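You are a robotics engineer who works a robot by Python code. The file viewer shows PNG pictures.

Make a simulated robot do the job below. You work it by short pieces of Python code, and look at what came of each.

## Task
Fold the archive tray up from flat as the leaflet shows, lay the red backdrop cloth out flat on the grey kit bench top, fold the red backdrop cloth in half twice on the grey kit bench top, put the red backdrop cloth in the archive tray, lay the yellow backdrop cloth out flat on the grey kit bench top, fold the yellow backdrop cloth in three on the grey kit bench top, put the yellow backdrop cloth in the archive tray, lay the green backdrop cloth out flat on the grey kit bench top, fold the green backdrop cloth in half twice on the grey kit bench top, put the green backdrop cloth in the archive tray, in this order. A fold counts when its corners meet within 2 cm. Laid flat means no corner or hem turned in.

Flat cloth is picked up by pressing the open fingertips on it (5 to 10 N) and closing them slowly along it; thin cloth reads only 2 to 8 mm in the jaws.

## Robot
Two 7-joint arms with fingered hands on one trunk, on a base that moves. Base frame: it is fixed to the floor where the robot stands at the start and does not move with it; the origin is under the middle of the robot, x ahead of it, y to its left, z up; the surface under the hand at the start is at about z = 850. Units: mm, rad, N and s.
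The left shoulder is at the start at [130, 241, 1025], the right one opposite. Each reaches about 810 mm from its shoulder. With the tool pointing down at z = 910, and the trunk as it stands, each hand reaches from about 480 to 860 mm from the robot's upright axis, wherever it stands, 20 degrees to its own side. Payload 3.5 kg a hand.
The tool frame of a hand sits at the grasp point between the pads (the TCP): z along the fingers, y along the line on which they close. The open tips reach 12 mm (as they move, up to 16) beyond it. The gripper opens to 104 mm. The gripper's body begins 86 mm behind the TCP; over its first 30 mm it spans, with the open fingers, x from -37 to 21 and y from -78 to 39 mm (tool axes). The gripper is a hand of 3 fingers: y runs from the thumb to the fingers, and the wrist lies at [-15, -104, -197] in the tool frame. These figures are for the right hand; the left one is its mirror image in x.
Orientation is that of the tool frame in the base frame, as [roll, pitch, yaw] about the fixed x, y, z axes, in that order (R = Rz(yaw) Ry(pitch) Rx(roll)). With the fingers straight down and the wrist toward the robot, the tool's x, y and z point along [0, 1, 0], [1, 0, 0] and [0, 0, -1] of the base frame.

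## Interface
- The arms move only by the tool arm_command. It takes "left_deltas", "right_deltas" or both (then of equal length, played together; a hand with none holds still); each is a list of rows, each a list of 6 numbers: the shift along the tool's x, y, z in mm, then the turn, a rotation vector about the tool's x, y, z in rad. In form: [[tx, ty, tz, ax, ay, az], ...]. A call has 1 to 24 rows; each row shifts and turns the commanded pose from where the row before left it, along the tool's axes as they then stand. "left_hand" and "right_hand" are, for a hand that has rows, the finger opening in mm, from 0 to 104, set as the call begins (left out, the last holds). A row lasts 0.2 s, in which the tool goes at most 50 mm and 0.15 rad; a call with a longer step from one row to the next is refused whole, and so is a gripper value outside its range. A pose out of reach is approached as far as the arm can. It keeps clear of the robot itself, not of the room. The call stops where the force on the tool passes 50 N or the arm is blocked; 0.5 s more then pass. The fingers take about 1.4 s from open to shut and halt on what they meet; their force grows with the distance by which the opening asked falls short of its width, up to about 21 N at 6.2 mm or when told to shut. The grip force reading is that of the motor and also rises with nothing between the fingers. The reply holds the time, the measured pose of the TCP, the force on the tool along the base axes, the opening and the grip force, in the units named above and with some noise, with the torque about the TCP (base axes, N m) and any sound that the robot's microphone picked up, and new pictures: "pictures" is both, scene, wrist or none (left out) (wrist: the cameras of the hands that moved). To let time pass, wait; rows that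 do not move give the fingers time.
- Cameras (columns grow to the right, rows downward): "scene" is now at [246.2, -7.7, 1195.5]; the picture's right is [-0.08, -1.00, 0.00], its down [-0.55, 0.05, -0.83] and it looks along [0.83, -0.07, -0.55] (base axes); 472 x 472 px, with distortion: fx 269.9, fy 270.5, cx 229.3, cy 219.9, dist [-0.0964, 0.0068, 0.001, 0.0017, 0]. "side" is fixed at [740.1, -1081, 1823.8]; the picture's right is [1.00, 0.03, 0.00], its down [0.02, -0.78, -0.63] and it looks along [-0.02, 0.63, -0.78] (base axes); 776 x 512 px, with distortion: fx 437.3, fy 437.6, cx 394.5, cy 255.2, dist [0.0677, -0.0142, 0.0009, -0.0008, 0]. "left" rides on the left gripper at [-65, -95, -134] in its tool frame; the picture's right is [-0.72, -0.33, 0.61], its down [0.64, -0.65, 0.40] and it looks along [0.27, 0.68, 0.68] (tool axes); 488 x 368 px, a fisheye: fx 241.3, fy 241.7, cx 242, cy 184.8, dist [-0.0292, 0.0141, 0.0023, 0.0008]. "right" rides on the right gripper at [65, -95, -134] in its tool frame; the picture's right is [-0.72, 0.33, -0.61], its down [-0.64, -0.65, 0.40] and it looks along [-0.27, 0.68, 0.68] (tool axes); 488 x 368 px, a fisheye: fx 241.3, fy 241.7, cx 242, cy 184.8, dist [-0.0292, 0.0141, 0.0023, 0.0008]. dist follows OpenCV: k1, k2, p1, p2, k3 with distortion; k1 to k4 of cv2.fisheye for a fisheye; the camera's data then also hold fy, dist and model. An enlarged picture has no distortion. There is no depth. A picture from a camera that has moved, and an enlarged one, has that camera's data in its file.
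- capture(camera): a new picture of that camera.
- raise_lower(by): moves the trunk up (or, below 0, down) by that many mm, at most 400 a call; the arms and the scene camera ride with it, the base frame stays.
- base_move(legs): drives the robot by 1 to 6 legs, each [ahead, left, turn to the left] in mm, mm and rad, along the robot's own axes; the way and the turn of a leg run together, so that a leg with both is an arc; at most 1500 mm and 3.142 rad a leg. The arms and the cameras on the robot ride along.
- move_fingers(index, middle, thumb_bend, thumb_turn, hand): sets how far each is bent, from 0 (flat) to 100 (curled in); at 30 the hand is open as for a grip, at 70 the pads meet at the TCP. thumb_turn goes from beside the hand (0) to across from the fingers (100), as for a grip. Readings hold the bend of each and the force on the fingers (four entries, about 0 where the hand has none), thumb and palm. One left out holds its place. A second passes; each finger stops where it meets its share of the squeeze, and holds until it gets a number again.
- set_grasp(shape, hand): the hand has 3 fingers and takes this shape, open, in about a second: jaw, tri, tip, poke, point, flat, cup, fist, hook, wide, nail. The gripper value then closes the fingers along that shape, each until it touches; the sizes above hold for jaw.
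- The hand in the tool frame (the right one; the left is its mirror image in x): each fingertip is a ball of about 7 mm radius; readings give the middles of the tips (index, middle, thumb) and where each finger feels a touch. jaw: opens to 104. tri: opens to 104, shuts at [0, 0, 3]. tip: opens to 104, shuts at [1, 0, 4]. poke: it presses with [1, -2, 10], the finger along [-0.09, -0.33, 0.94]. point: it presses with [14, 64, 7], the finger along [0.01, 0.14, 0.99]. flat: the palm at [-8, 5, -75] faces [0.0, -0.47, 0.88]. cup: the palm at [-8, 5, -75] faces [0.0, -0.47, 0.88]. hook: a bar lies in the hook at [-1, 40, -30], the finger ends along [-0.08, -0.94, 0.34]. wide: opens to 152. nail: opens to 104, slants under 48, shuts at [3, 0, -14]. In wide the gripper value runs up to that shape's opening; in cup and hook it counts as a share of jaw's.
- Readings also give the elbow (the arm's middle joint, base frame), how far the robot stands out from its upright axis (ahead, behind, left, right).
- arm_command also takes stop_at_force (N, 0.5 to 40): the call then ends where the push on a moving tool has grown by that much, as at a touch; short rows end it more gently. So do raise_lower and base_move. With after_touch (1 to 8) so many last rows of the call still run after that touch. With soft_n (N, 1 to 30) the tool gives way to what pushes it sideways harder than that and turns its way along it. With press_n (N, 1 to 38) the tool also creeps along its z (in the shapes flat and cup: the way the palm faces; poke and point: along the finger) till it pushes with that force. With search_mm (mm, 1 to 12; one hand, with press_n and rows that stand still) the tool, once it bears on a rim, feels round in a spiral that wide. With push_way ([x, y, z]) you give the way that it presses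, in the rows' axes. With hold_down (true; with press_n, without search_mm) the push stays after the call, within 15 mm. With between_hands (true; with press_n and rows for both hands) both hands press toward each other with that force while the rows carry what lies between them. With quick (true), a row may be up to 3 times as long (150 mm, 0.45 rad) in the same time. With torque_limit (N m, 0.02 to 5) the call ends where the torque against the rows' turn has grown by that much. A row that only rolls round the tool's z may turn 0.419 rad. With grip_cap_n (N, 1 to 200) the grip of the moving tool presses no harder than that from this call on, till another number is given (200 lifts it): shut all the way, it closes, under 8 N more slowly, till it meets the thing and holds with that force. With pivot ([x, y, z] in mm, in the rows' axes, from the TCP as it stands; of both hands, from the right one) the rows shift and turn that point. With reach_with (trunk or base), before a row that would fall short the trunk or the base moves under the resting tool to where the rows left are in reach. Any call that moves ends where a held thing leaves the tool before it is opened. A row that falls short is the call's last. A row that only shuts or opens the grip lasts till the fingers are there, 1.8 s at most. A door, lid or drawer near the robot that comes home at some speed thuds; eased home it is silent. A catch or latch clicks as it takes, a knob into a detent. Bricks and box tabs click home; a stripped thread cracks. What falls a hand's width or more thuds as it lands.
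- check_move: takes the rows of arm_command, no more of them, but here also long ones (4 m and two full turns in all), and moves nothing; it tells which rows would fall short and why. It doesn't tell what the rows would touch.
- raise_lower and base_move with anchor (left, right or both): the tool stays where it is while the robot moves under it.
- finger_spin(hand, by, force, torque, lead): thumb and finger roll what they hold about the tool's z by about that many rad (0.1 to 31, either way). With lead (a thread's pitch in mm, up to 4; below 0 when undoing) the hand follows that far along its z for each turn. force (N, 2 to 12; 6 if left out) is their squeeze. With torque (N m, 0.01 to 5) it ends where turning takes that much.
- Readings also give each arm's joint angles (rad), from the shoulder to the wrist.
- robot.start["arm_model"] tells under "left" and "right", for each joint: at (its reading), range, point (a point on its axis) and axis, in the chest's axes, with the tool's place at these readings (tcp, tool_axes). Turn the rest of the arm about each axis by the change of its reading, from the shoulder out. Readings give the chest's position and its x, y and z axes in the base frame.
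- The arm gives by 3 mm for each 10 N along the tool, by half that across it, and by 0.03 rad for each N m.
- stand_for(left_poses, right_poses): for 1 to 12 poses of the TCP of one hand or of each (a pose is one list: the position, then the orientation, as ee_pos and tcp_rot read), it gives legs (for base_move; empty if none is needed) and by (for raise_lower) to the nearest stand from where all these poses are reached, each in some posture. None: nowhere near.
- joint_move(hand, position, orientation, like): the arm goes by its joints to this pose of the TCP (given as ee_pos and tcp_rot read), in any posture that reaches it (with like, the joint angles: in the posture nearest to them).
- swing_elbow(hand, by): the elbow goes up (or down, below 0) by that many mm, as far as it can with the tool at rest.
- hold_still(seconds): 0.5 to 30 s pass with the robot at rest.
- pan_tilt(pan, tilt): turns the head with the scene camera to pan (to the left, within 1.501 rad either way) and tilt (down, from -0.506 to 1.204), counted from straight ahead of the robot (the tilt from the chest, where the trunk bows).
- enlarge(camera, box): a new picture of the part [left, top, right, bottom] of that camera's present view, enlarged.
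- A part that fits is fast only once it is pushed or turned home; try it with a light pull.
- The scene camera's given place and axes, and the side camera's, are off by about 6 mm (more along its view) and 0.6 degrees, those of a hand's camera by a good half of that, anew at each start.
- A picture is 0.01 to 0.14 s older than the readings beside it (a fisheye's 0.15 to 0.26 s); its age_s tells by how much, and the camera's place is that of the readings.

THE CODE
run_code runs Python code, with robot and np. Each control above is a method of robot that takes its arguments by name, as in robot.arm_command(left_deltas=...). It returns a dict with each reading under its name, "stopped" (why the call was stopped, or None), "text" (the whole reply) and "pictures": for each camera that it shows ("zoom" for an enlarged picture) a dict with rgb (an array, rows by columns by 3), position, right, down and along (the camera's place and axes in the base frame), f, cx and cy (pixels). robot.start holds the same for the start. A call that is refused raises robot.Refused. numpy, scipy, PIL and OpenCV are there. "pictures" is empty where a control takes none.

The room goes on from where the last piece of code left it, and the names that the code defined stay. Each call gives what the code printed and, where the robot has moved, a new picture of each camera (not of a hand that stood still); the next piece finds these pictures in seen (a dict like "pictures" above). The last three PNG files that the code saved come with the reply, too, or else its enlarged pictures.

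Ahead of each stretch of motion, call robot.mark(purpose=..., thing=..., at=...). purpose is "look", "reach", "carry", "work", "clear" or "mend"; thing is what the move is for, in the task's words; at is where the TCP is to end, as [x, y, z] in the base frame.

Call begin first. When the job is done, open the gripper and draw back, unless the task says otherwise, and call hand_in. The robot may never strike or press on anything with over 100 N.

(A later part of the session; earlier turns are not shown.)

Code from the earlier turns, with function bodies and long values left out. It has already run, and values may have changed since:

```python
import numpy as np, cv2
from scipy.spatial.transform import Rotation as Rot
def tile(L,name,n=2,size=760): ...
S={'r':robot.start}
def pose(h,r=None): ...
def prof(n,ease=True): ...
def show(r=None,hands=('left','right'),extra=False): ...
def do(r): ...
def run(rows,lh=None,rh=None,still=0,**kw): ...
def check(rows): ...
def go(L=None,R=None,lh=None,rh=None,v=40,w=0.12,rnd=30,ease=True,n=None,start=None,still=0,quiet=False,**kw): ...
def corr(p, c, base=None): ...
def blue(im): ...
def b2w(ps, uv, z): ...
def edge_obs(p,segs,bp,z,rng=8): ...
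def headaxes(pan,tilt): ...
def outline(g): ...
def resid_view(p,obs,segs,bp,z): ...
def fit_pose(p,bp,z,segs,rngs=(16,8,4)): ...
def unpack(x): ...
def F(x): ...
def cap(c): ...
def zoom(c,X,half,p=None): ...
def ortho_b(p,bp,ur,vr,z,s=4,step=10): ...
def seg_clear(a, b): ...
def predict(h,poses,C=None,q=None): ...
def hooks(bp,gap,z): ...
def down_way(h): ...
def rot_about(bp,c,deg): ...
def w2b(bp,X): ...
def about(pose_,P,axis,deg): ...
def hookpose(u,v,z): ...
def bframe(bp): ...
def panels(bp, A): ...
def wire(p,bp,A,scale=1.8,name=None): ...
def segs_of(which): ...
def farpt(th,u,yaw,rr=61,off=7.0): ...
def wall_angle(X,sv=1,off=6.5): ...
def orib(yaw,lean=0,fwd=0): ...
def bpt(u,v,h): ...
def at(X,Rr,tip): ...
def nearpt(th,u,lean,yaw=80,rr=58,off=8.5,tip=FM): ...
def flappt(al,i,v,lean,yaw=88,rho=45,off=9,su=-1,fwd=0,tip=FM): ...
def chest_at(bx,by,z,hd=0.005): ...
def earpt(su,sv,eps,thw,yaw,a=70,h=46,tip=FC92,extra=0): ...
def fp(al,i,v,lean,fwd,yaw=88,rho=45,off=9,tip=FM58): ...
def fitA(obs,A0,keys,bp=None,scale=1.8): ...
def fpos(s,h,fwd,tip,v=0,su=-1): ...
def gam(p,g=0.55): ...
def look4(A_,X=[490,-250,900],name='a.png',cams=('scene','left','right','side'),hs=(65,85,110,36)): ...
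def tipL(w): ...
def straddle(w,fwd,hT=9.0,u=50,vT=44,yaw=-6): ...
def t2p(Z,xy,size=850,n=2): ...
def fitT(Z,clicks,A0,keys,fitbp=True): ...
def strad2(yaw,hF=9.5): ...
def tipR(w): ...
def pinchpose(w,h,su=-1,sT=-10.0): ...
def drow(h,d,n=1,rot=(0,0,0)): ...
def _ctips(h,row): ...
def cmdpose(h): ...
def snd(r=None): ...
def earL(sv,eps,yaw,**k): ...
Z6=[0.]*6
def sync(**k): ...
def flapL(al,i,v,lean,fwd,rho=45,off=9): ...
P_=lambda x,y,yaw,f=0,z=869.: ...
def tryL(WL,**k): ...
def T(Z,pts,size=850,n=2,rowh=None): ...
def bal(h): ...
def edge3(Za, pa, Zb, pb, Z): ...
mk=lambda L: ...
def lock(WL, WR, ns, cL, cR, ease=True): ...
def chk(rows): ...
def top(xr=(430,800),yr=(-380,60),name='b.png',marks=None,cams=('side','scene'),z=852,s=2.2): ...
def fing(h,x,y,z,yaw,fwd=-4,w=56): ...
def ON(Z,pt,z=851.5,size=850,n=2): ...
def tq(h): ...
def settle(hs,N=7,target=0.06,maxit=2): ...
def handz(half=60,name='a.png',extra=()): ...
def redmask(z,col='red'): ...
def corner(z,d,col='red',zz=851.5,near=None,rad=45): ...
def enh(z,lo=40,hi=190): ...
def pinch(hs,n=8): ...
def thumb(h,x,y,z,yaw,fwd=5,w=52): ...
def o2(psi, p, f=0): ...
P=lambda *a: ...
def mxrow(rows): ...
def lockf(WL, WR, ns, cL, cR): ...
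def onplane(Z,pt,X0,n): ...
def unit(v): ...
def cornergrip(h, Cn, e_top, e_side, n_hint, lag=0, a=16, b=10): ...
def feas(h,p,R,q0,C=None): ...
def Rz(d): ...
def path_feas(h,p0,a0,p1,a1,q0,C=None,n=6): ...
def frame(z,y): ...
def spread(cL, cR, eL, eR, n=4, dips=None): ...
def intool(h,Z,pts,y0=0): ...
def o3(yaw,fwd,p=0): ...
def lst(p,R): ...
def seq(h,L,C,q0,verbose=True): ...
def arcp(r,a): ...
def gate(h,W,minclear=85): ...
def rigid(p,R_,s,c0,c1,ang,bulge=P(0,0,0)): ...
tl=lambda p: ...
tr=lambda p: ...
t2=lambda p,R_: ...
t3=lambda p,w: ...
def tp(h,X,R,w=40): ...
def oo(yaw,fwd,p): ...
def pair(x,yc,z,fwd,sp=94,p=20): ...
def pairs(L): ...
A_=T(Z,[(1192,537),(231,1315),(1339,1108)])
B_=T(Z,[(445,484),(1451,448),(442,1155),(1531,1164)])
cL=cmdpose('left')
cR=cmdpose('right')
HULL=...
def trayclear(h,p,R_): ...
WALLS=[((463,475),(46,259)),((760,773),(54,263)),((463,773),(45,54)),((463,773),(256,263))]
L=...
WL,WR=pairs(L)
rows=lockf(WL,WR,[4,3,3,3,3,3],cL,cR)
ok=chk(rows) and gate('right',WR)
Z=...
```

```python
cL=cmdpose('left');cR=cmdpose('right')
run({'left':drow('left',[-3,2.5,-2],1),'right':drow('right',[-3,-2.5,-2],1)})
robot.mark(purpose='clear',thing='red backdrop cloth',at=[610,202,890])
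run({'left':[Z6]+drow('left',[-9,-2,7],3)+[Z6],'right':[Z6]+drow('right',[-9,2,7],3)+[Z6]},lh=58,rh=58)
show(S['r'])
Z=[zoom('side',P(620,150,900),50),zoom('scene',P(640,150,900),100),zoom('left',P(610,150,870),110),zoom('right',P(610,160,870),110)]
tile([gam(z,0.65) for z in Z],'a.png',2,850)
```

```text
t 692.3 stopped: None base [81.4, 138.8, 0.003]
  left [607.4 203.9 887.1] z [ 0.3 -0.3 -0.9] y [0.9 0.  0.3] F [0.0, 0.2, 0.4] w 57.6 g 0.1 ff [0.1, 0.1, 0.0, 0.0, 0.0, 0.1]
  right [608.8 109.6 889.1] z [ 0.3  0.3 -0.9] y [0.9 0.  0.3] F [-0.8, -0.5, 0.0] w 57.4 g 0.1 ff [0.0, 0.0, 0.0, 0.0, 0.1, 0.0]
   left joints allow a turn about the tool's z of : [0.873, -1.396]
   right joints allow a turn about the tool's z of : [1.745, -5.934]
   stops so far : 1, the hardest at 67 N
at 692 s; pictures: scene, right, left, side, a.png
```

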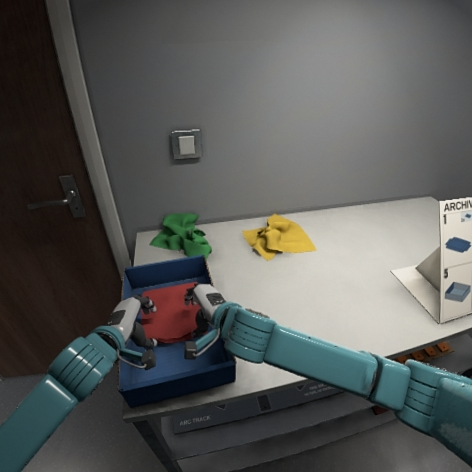

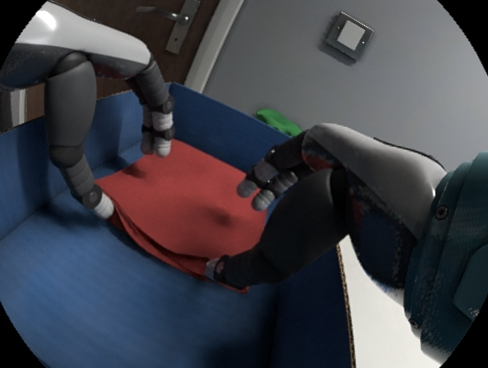

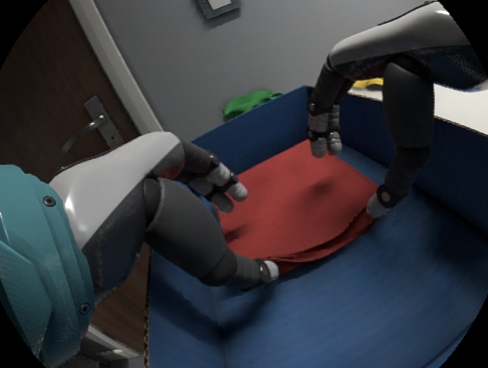

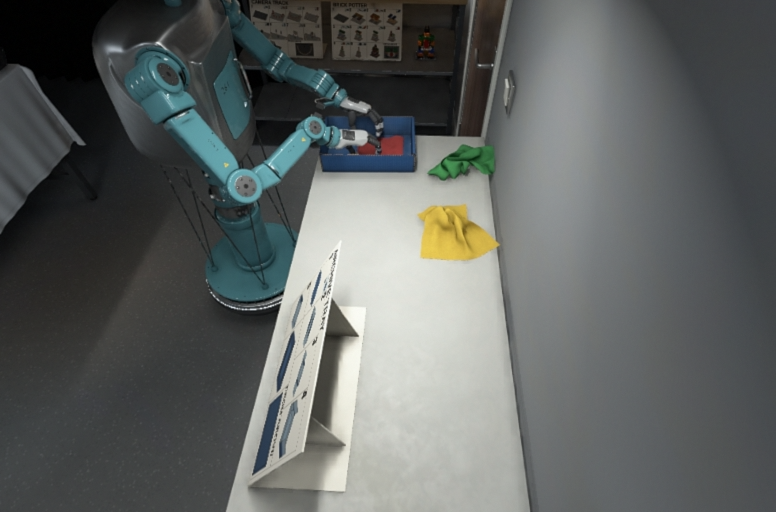

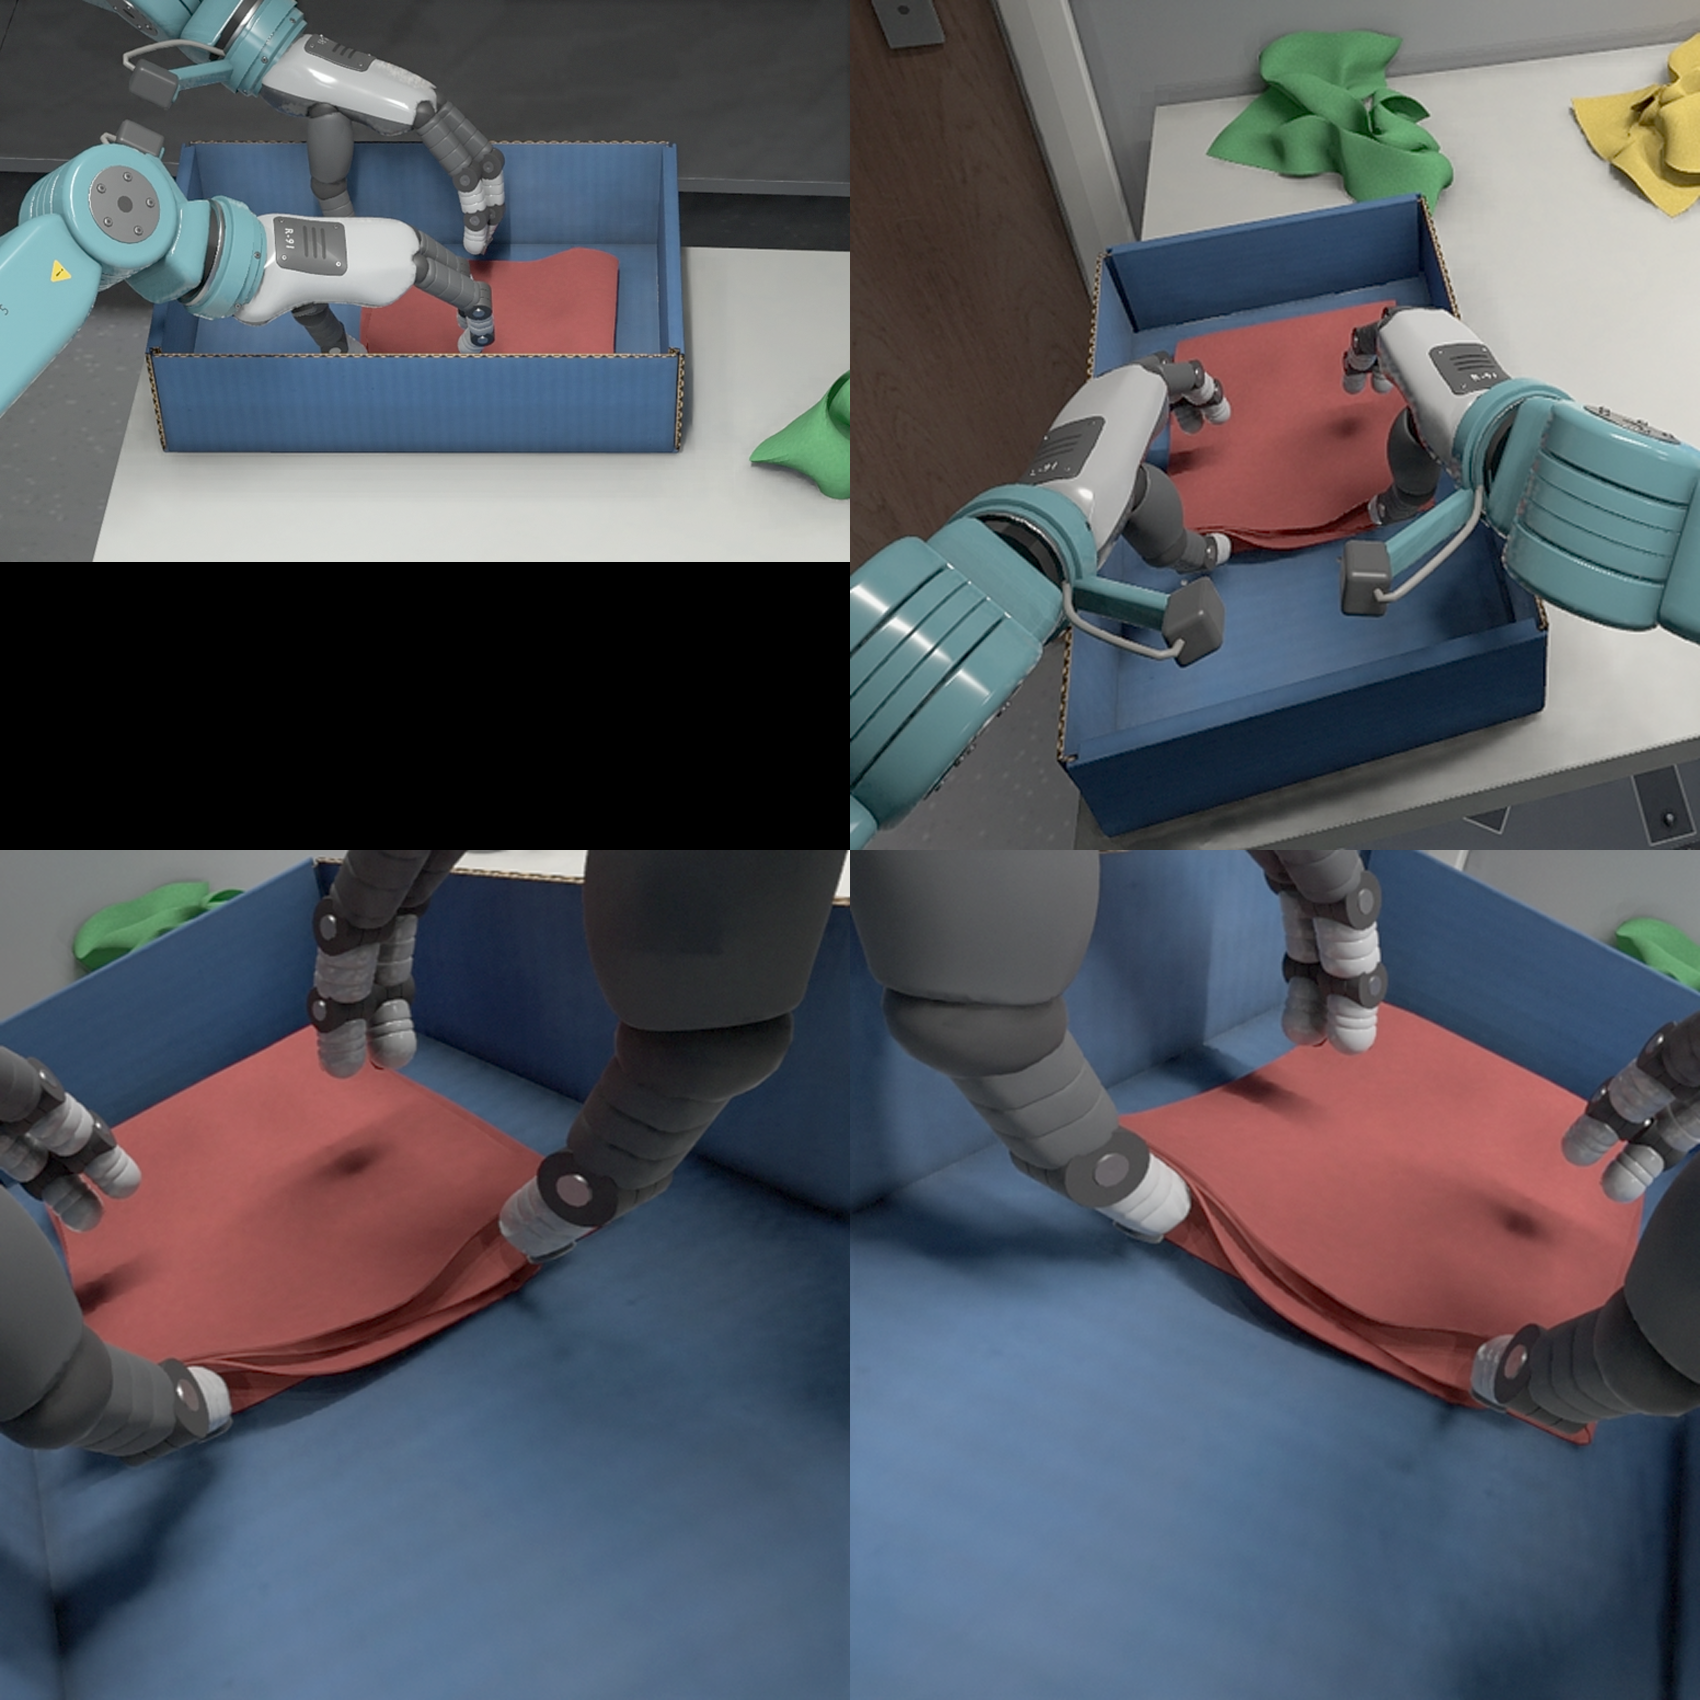

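```python
run({'left':drow('left',[-4,0,5],2)+[Z6],'right':drow('right',[-4,0,5],2)+[Z6]},lh=92,rh=92)
show(S['r'])
cL=cmdpose('left');cR=cmdpose('right')
WL=[(cL[0]+P(-6,0,25),cL[1]),(P(600,225,990),o3(0,10,-12))]
WR=[(cR[0]+P(-6,0,25),cR[1]),(P(600,80,990),o3(0,10,12))]
Z=[zoom('side',P(620,150,900),50),zoom('scene',P(640,150,900),100),zoom('left',P(610,150,870),110),zoom('right',P(610,160,870),110)]
tile([gam(z,0.65) for z in Z],'a.png',2,850)
```

```text
t 693.2 stopped: None base [81.4, 138.8, 0.003]
  left [604.  202.6 892.5] z [ 0.3 -0.3 -0.9] y [0.9 0.  0.3] F [1.0, -0.2, -1.3] w 92.6 g 0.1 ff [0.0, 0.0, 0.0, 0.1, 0.0, 0.0]
  right [606.2 110.3 894.8] z [ 0.3  0.3 -0.9] y [0.9 0.  0.3] F [-0.6, -0.4, 0.8] w 89.9 g 0.0 ff [0.1, 0.1, 0.0, 0.0, 0.0, 0.0]
   left joints allow a turn about the tool's z of : [0.873, -1.222]
   right joints allow a turn about the tool's z of : [1.745, -5.934]
   stops so far : 1, the hardest at 67 N
at 693 s; pictures: scene, right, left, side, a.png
```

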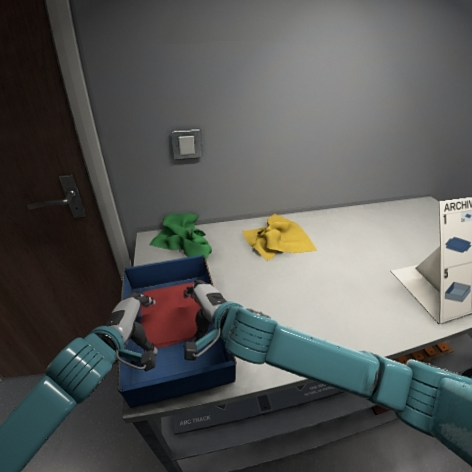

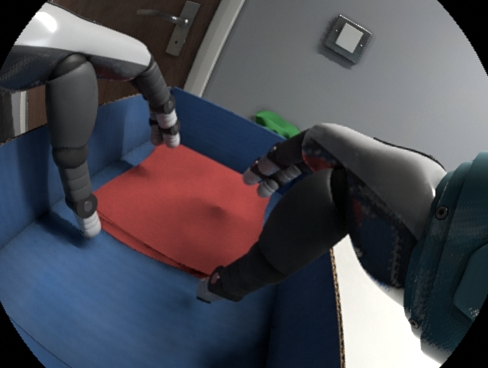

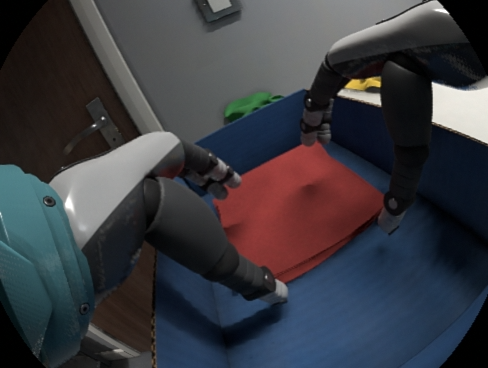

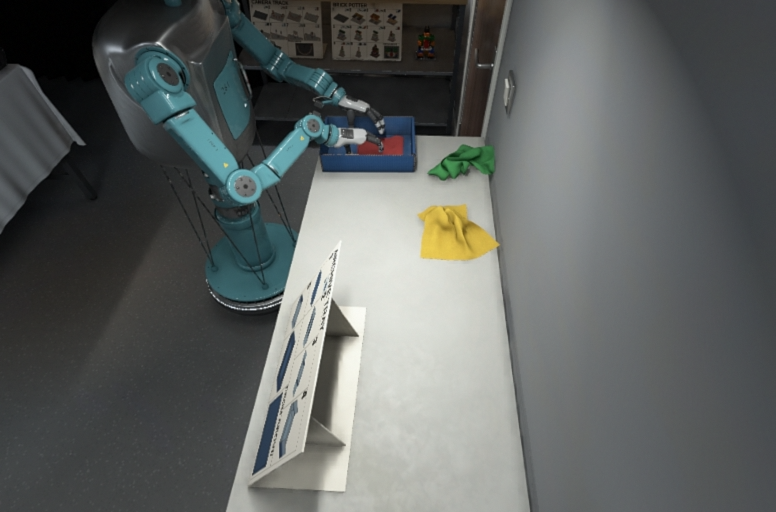

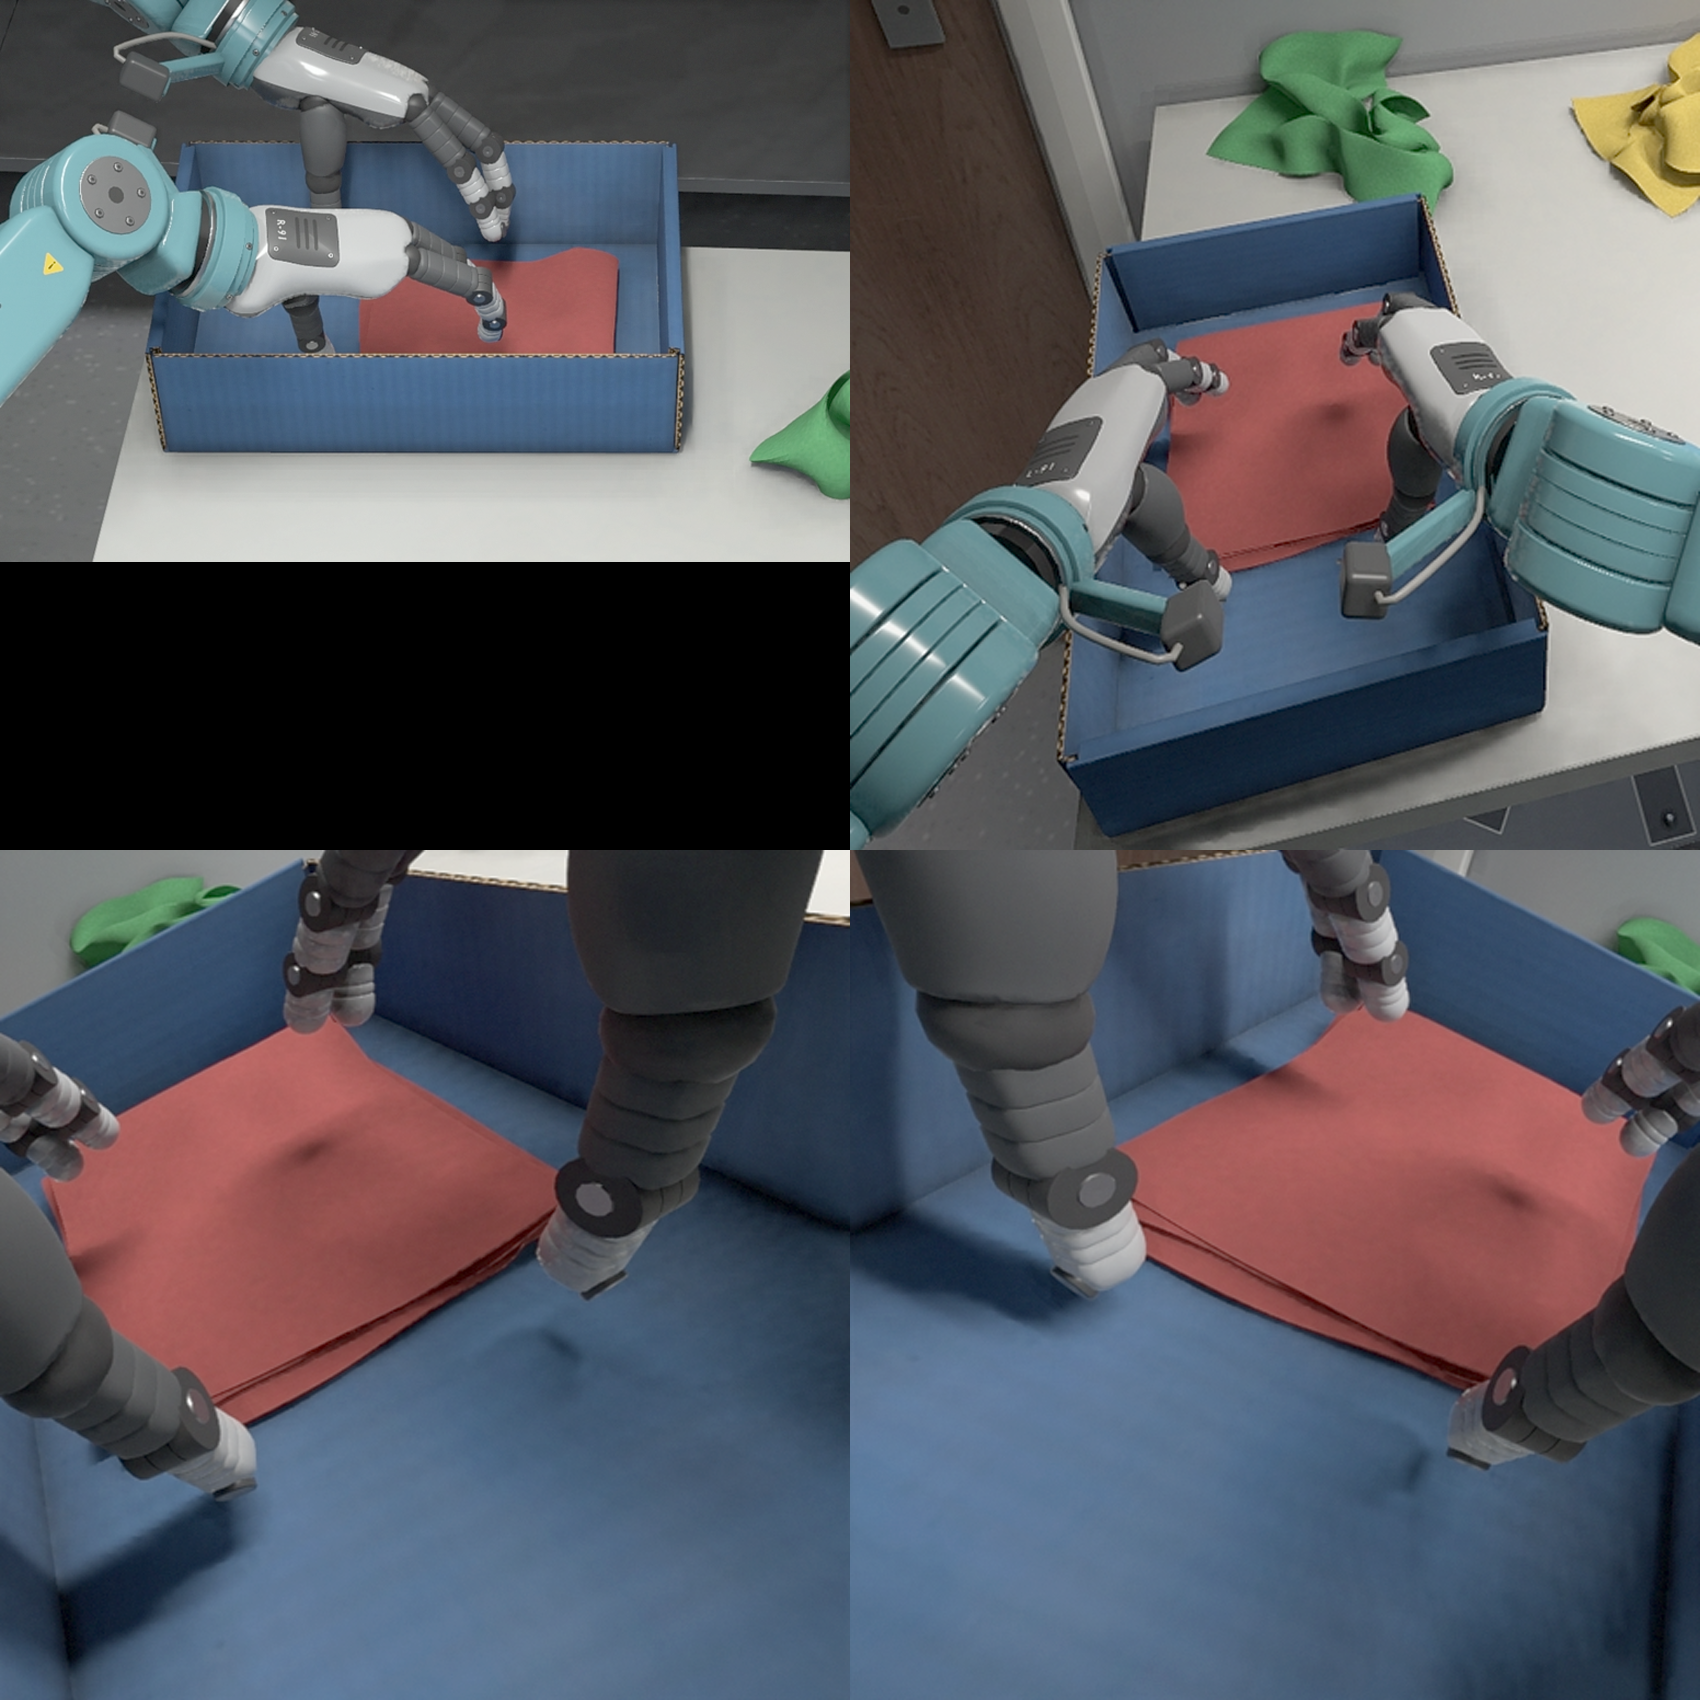

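```python
WL=[(cL[0]+P(0,0,35),cL[1]),(P(612,215,980),o3(0,12,-14)),(P(640,250,1020),o3(0,8,-6))]
WR=[(cR[0]+P(0,0,35),cR[1]),(P(612,95,980),o3(0,12,14)),(P(640,50,1020),o3(0,8,6))]
print([(trayclear('left',*a),trayclear('right',*b)) for a,b in zip(WL,WR)])
rows=lockf(WL,WR,[2,3,3],cL,cR)
if chk(rows) and gate('right',WR):
    robot.mark(purpose='clear',thing='red backdrop cloth',at=[640,250,1020])
    run(rows)
    show(S['r'])
    X=P(577,225,856)
    Za=[zoom('side',X,14),zoom('scene',X,18),zoom('left',X,22),zoom('right',X,22)]
    tile([gam(z,0.6) for z in Za],'a.png',2,850)
    X=P(577,80,856)
    Zb=[zoom('scene',P(650,150,856),60),zoom('scene',X,18),zoom('left',X,22),zoom('right',X,22)]
    tile([gam(z,0.6) for z in Zb],'b.png',2,850)
```

```text
[((32.8, 7, 3), (35.0, 7, 2)), ((50.2, 2, 3), (50.2, 2, 2)), ((81.9, 2, 3), (81.9, 0, 2))]
8 rows [(np.float64(22.5), np.float64(0.061)), (np.float64(25.6), np.float64(0.061))] every row is in reach
left fingertips at the last pose, as now bent (base frame): [[693.0, 244.0, 1024.0], [693.0, 261.0, 1022.0], [587.0, 250.0, 1010.0]]
right fingertips at the last pose, as now bent (base frame): [[693.0, 56.0, 1024.0], [693.0, 38.0, 1022.0], [587.0, 50.0, 1010.0]]
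right [(0.0, 0.0, 0.6, 4.0, 341.0), (0.0, 0.0, 0.57, 4.0, 337.0), (0.0, 0.0, 0.46, 6.0, 331.0)]
t 695.5 stopped: None base [81.4, 138.8, 0.003]
  left [ 639.5  252.4 1021.3] z [ 0.1 -0.1 -1. ] y [ 1.  -0.   0.1] F [-0.8, 0.7, -0.4] w 92.7 g 0.1 ff [0.0, 0.0, 0.0, 0.0, 0.0, 0.0]
  right [ 640.5   50.6 1022.1] z [ 0.1  0.1 -1. ] y [ 1.  -0.   0.1] F [-0.8, -0.2, -0.6] w 91.2 g 0.0 ff [0.1, 0.1, 0.0, 0.0, 0.0, 0.0]
   left joints allow a turn about the tool's z of : [2.618, -0.698]
   right joints allow a turn about the tool's z of : [0.698, -2.618]
   stops so far : 1, the hardest at 67 N
at 695 s; pictures: scene, right, left, side, a.png, b.png
```

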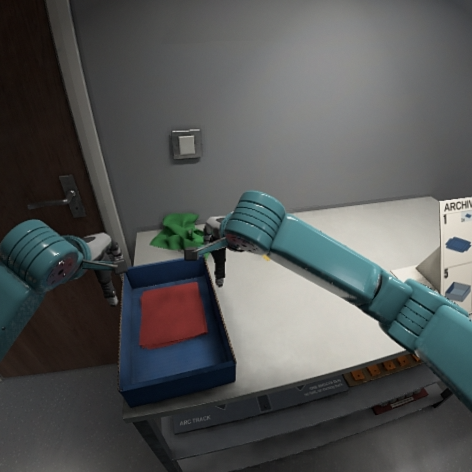

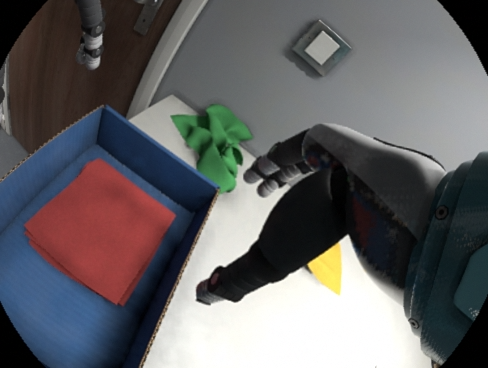

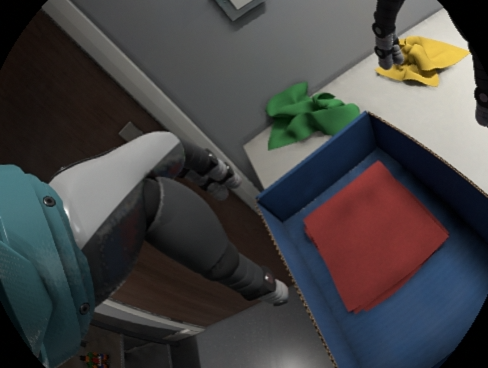

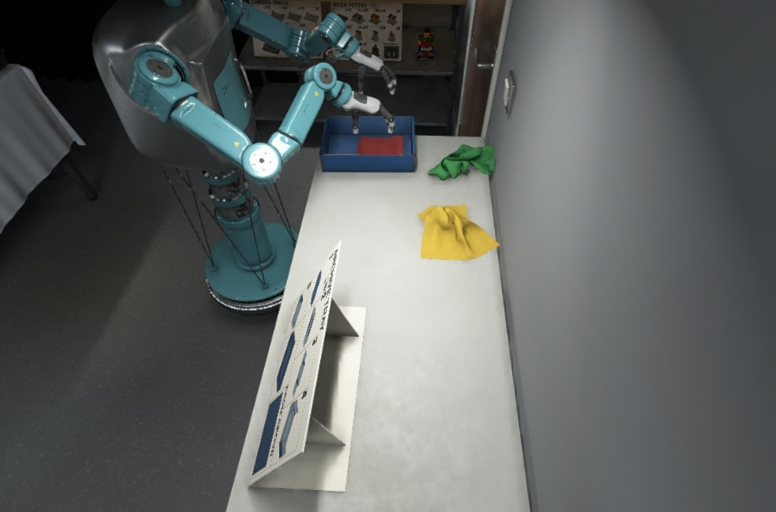

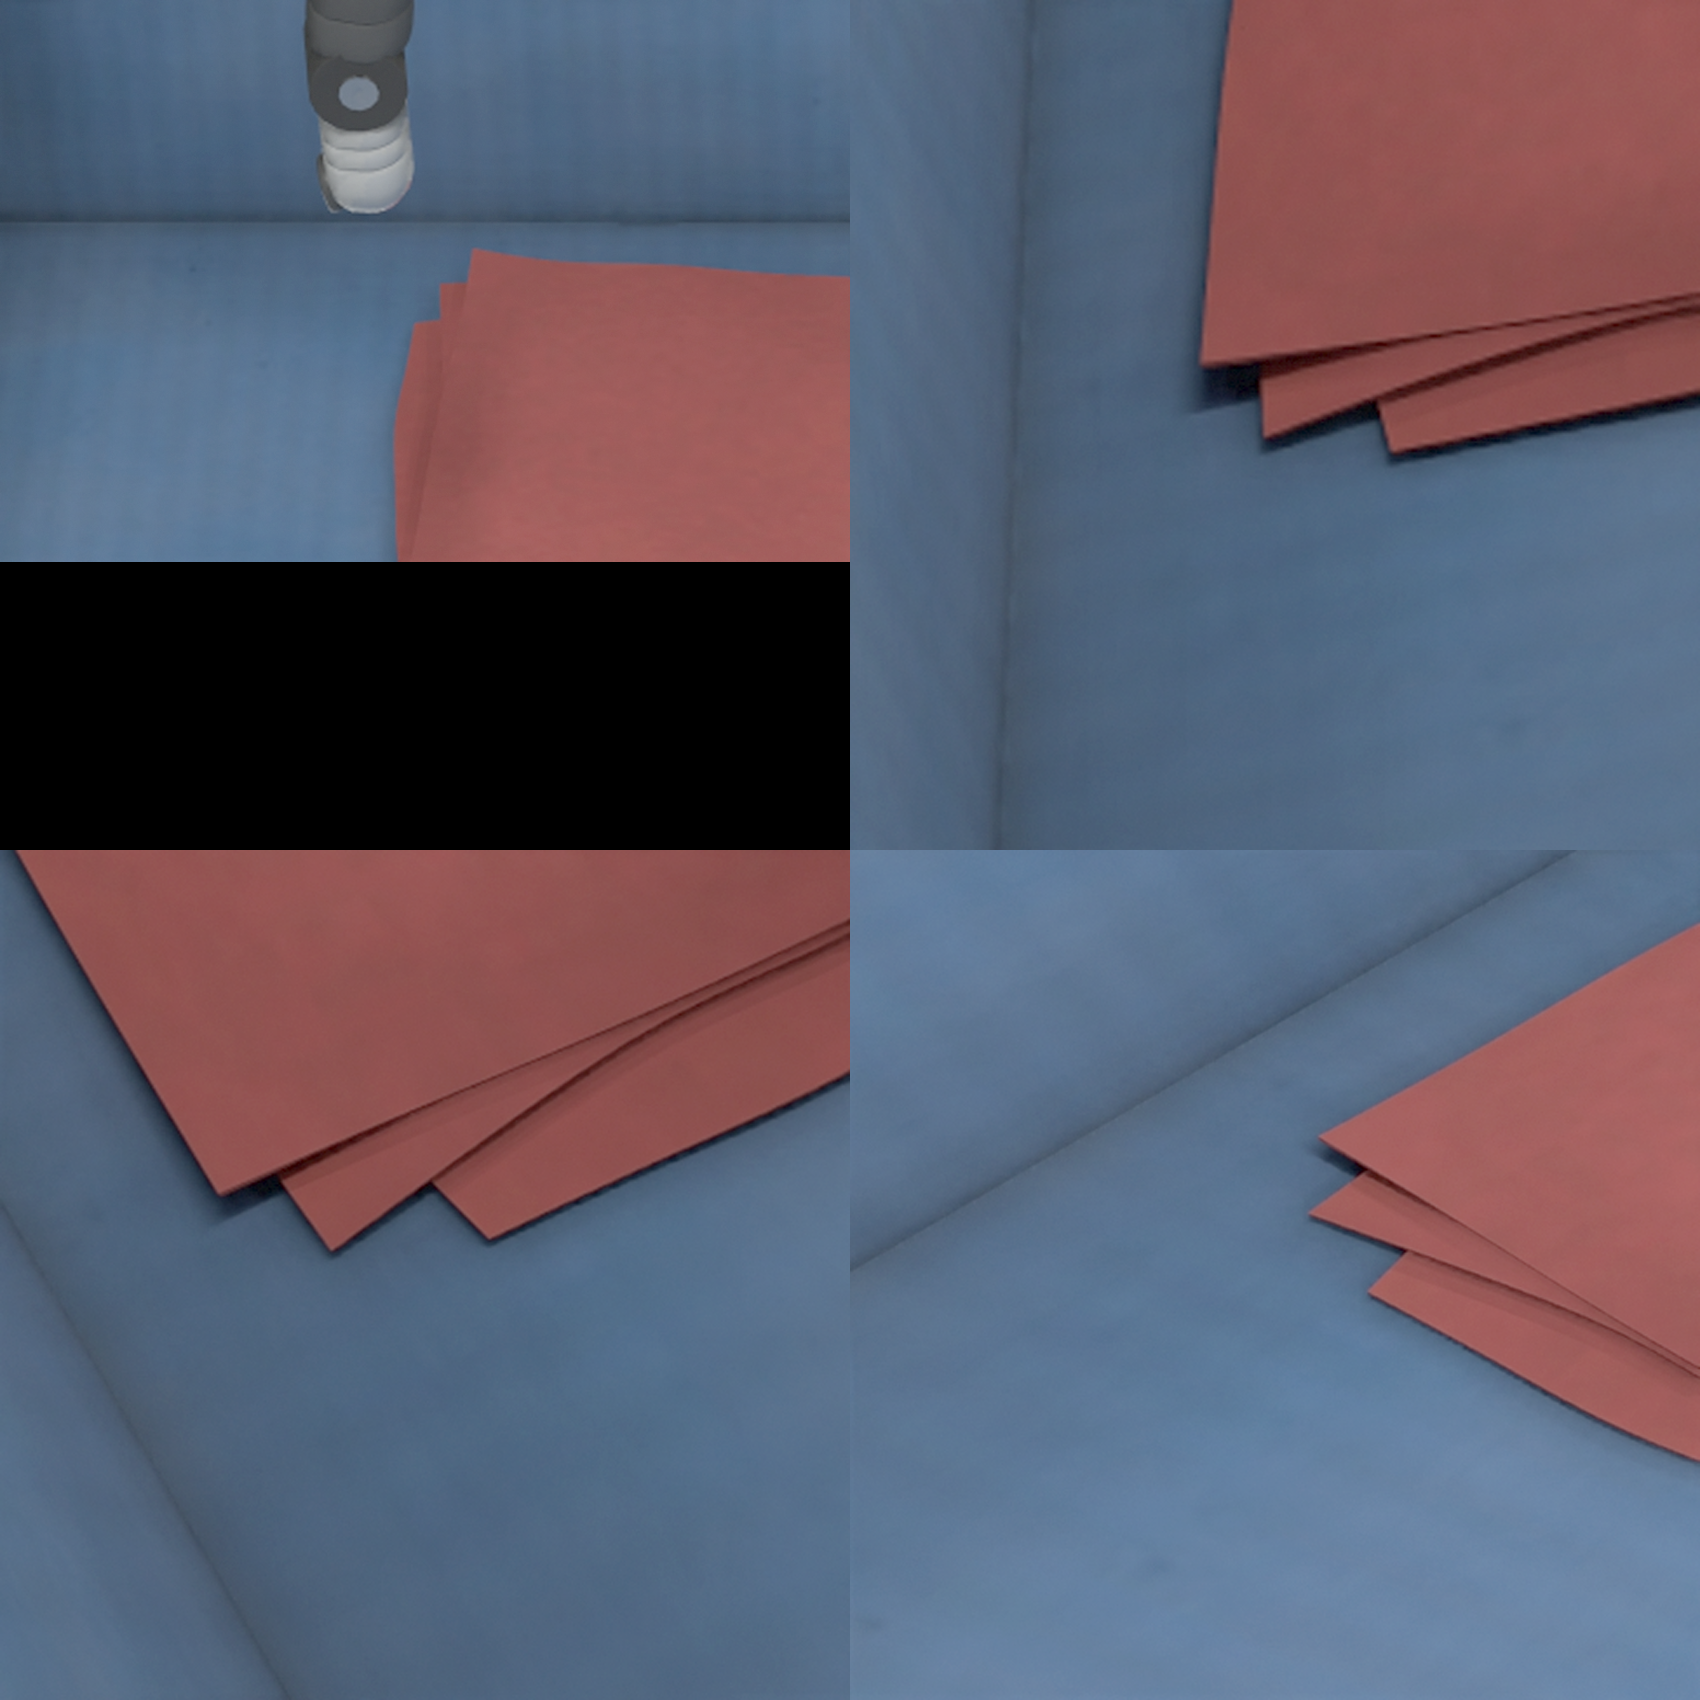

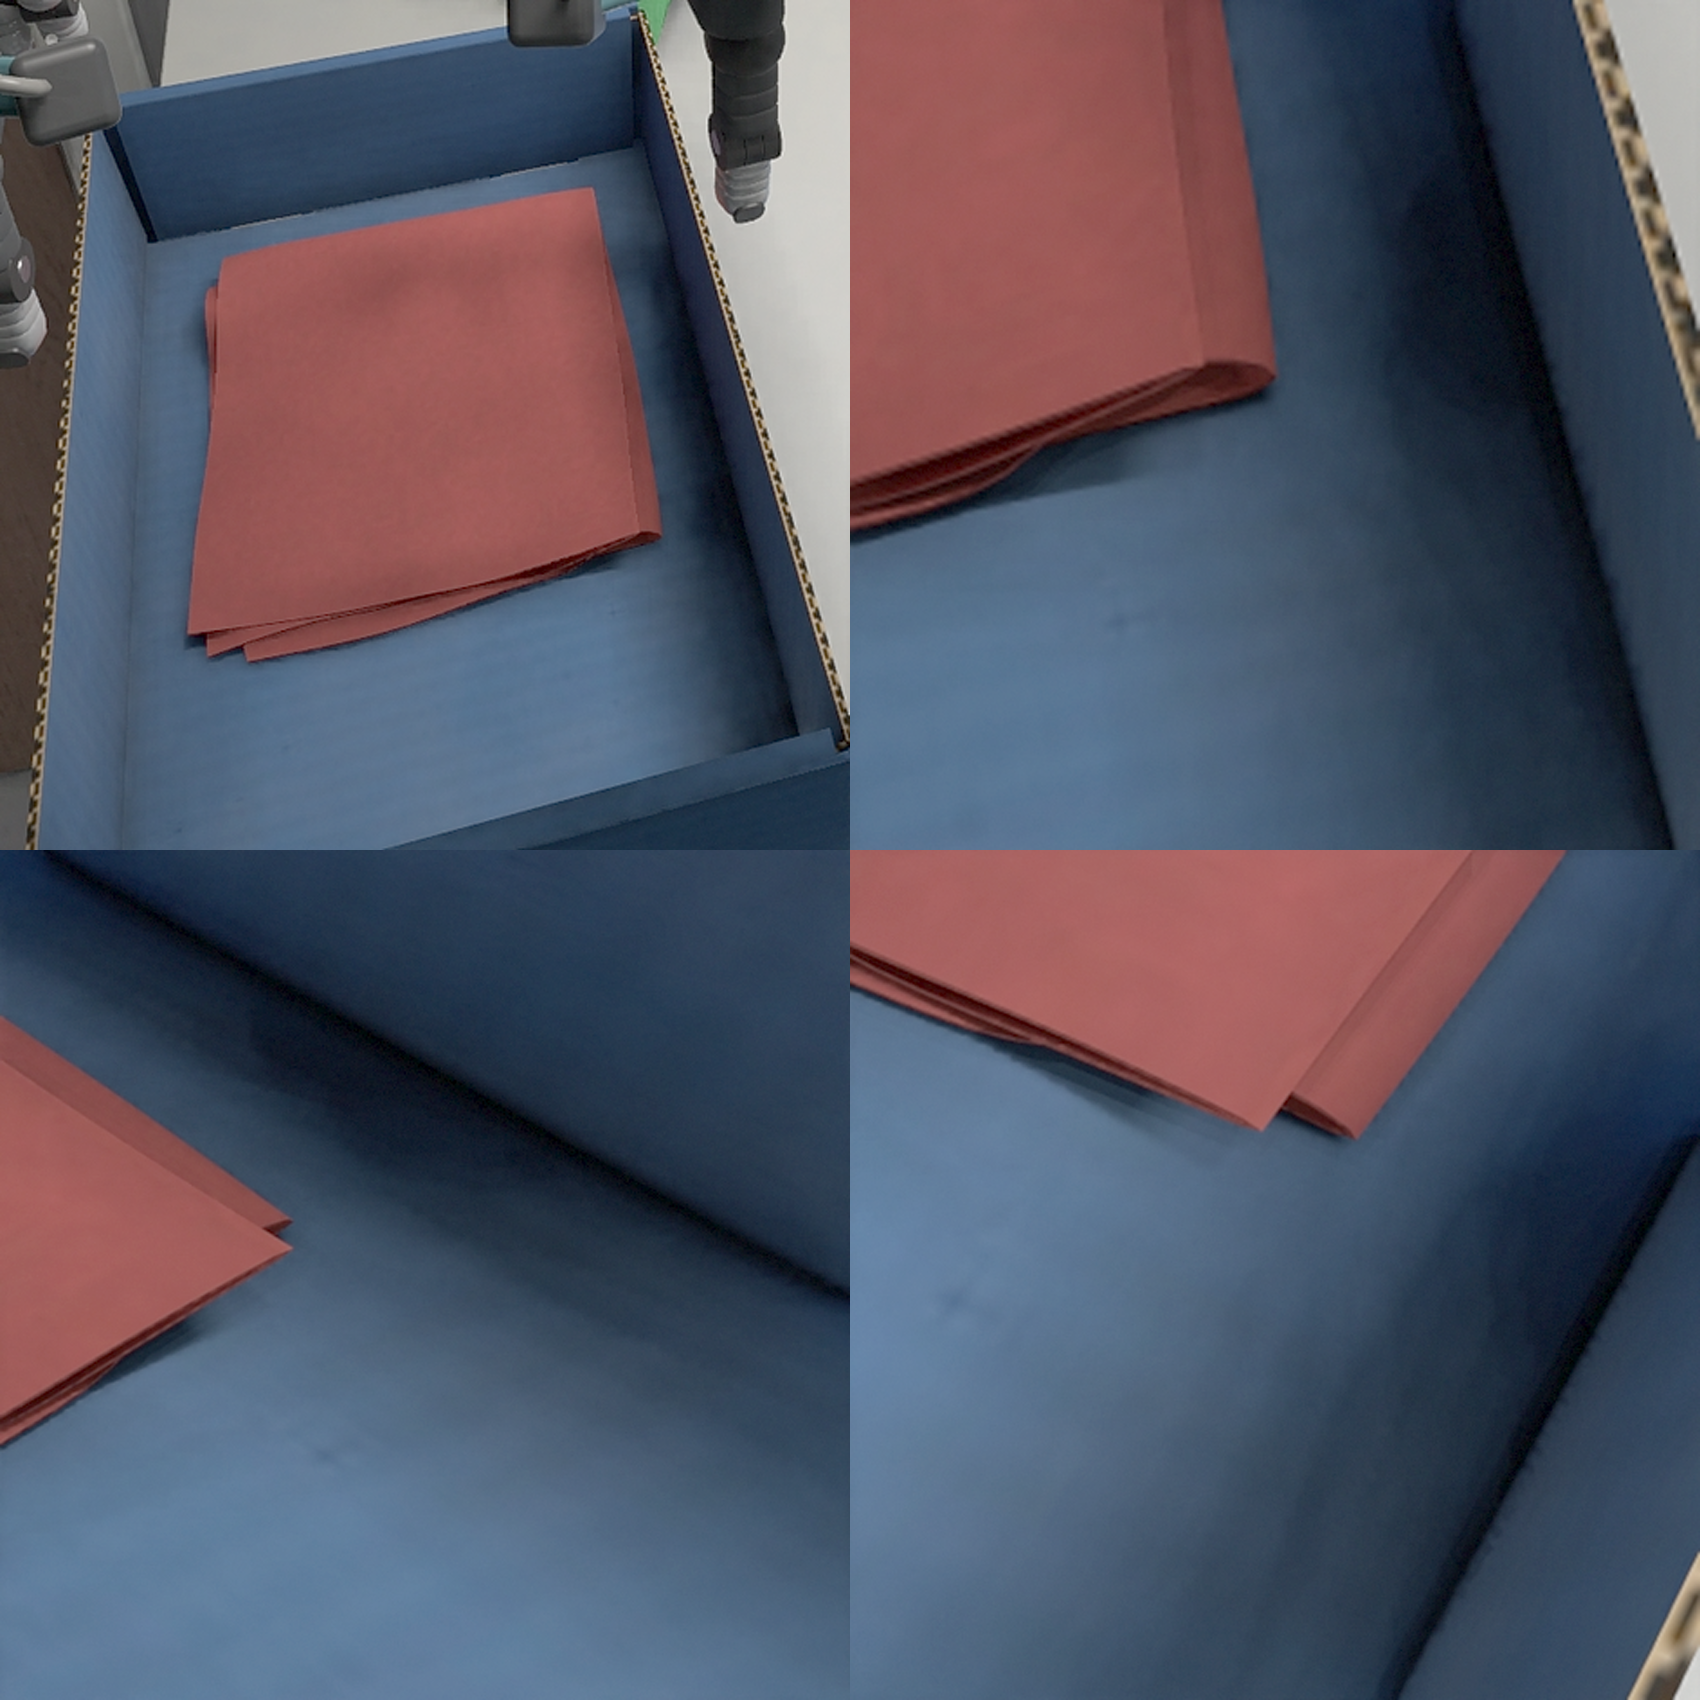

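```python
F1=T(Za,[(1393,452),(490,1240),(1369,1292)])
N1=T(Za,[(1265,437),(332,1250),(1309,1215)])
N2=T(Za,[(1200,359),(222,1194),(1319,1137)])
print([np.linalg.norm(a-b).round(1) for a,b in ((F1,N1),(F1,N2),(N1,N2))])
Ns=T(Zb,[(1203,365),(292,1248),(1261,1131)]);Fs=T(Zb,[(1275,375),(291,1222),(1355,1139)]);print(np.linalg.norm(Ns-Fs))
X=P(890,-200,860)
Zy=[zoom('side',X,36),zoom('left',X,50),zoom('side',P(900,120,870),30),zoom('right',P(910,130,870),55)]
tile([gam(z,0.9) for z in Zy],'a.png',2,850)
```

```text
[573.  217.6 855.3] [1.3 0.3 1.2] [[574.8, 217.2], [574.0, 218.0], [574.0, 220.6]]
[577.2 229.8 856.1] [1.2 0.4 1.1] [[579.5, 229.8], [578.5, 230.4], [578.3, 233.2]]
[583.4 235.  861.9] [1.1 0.2 1. ] [[589.5, 236.4], [585.9, 236.2], [586.0, 241.2]]
[np.float64(12.9), np.float64(21.3), np.float64(10.0)]
[579.   90.  867.5] [0.7 0.3 0.8] [[589.6, 88.4], [582.6, 83.6], [581.8, 90.1]]
[584.   82.2 854.8] [0.8 0.3 0.7] [[586.6, 81.2], [585.0, 80.9], [584.4, 82.6]]
15.705690132428156
at 695 s; pictures: a.png
```

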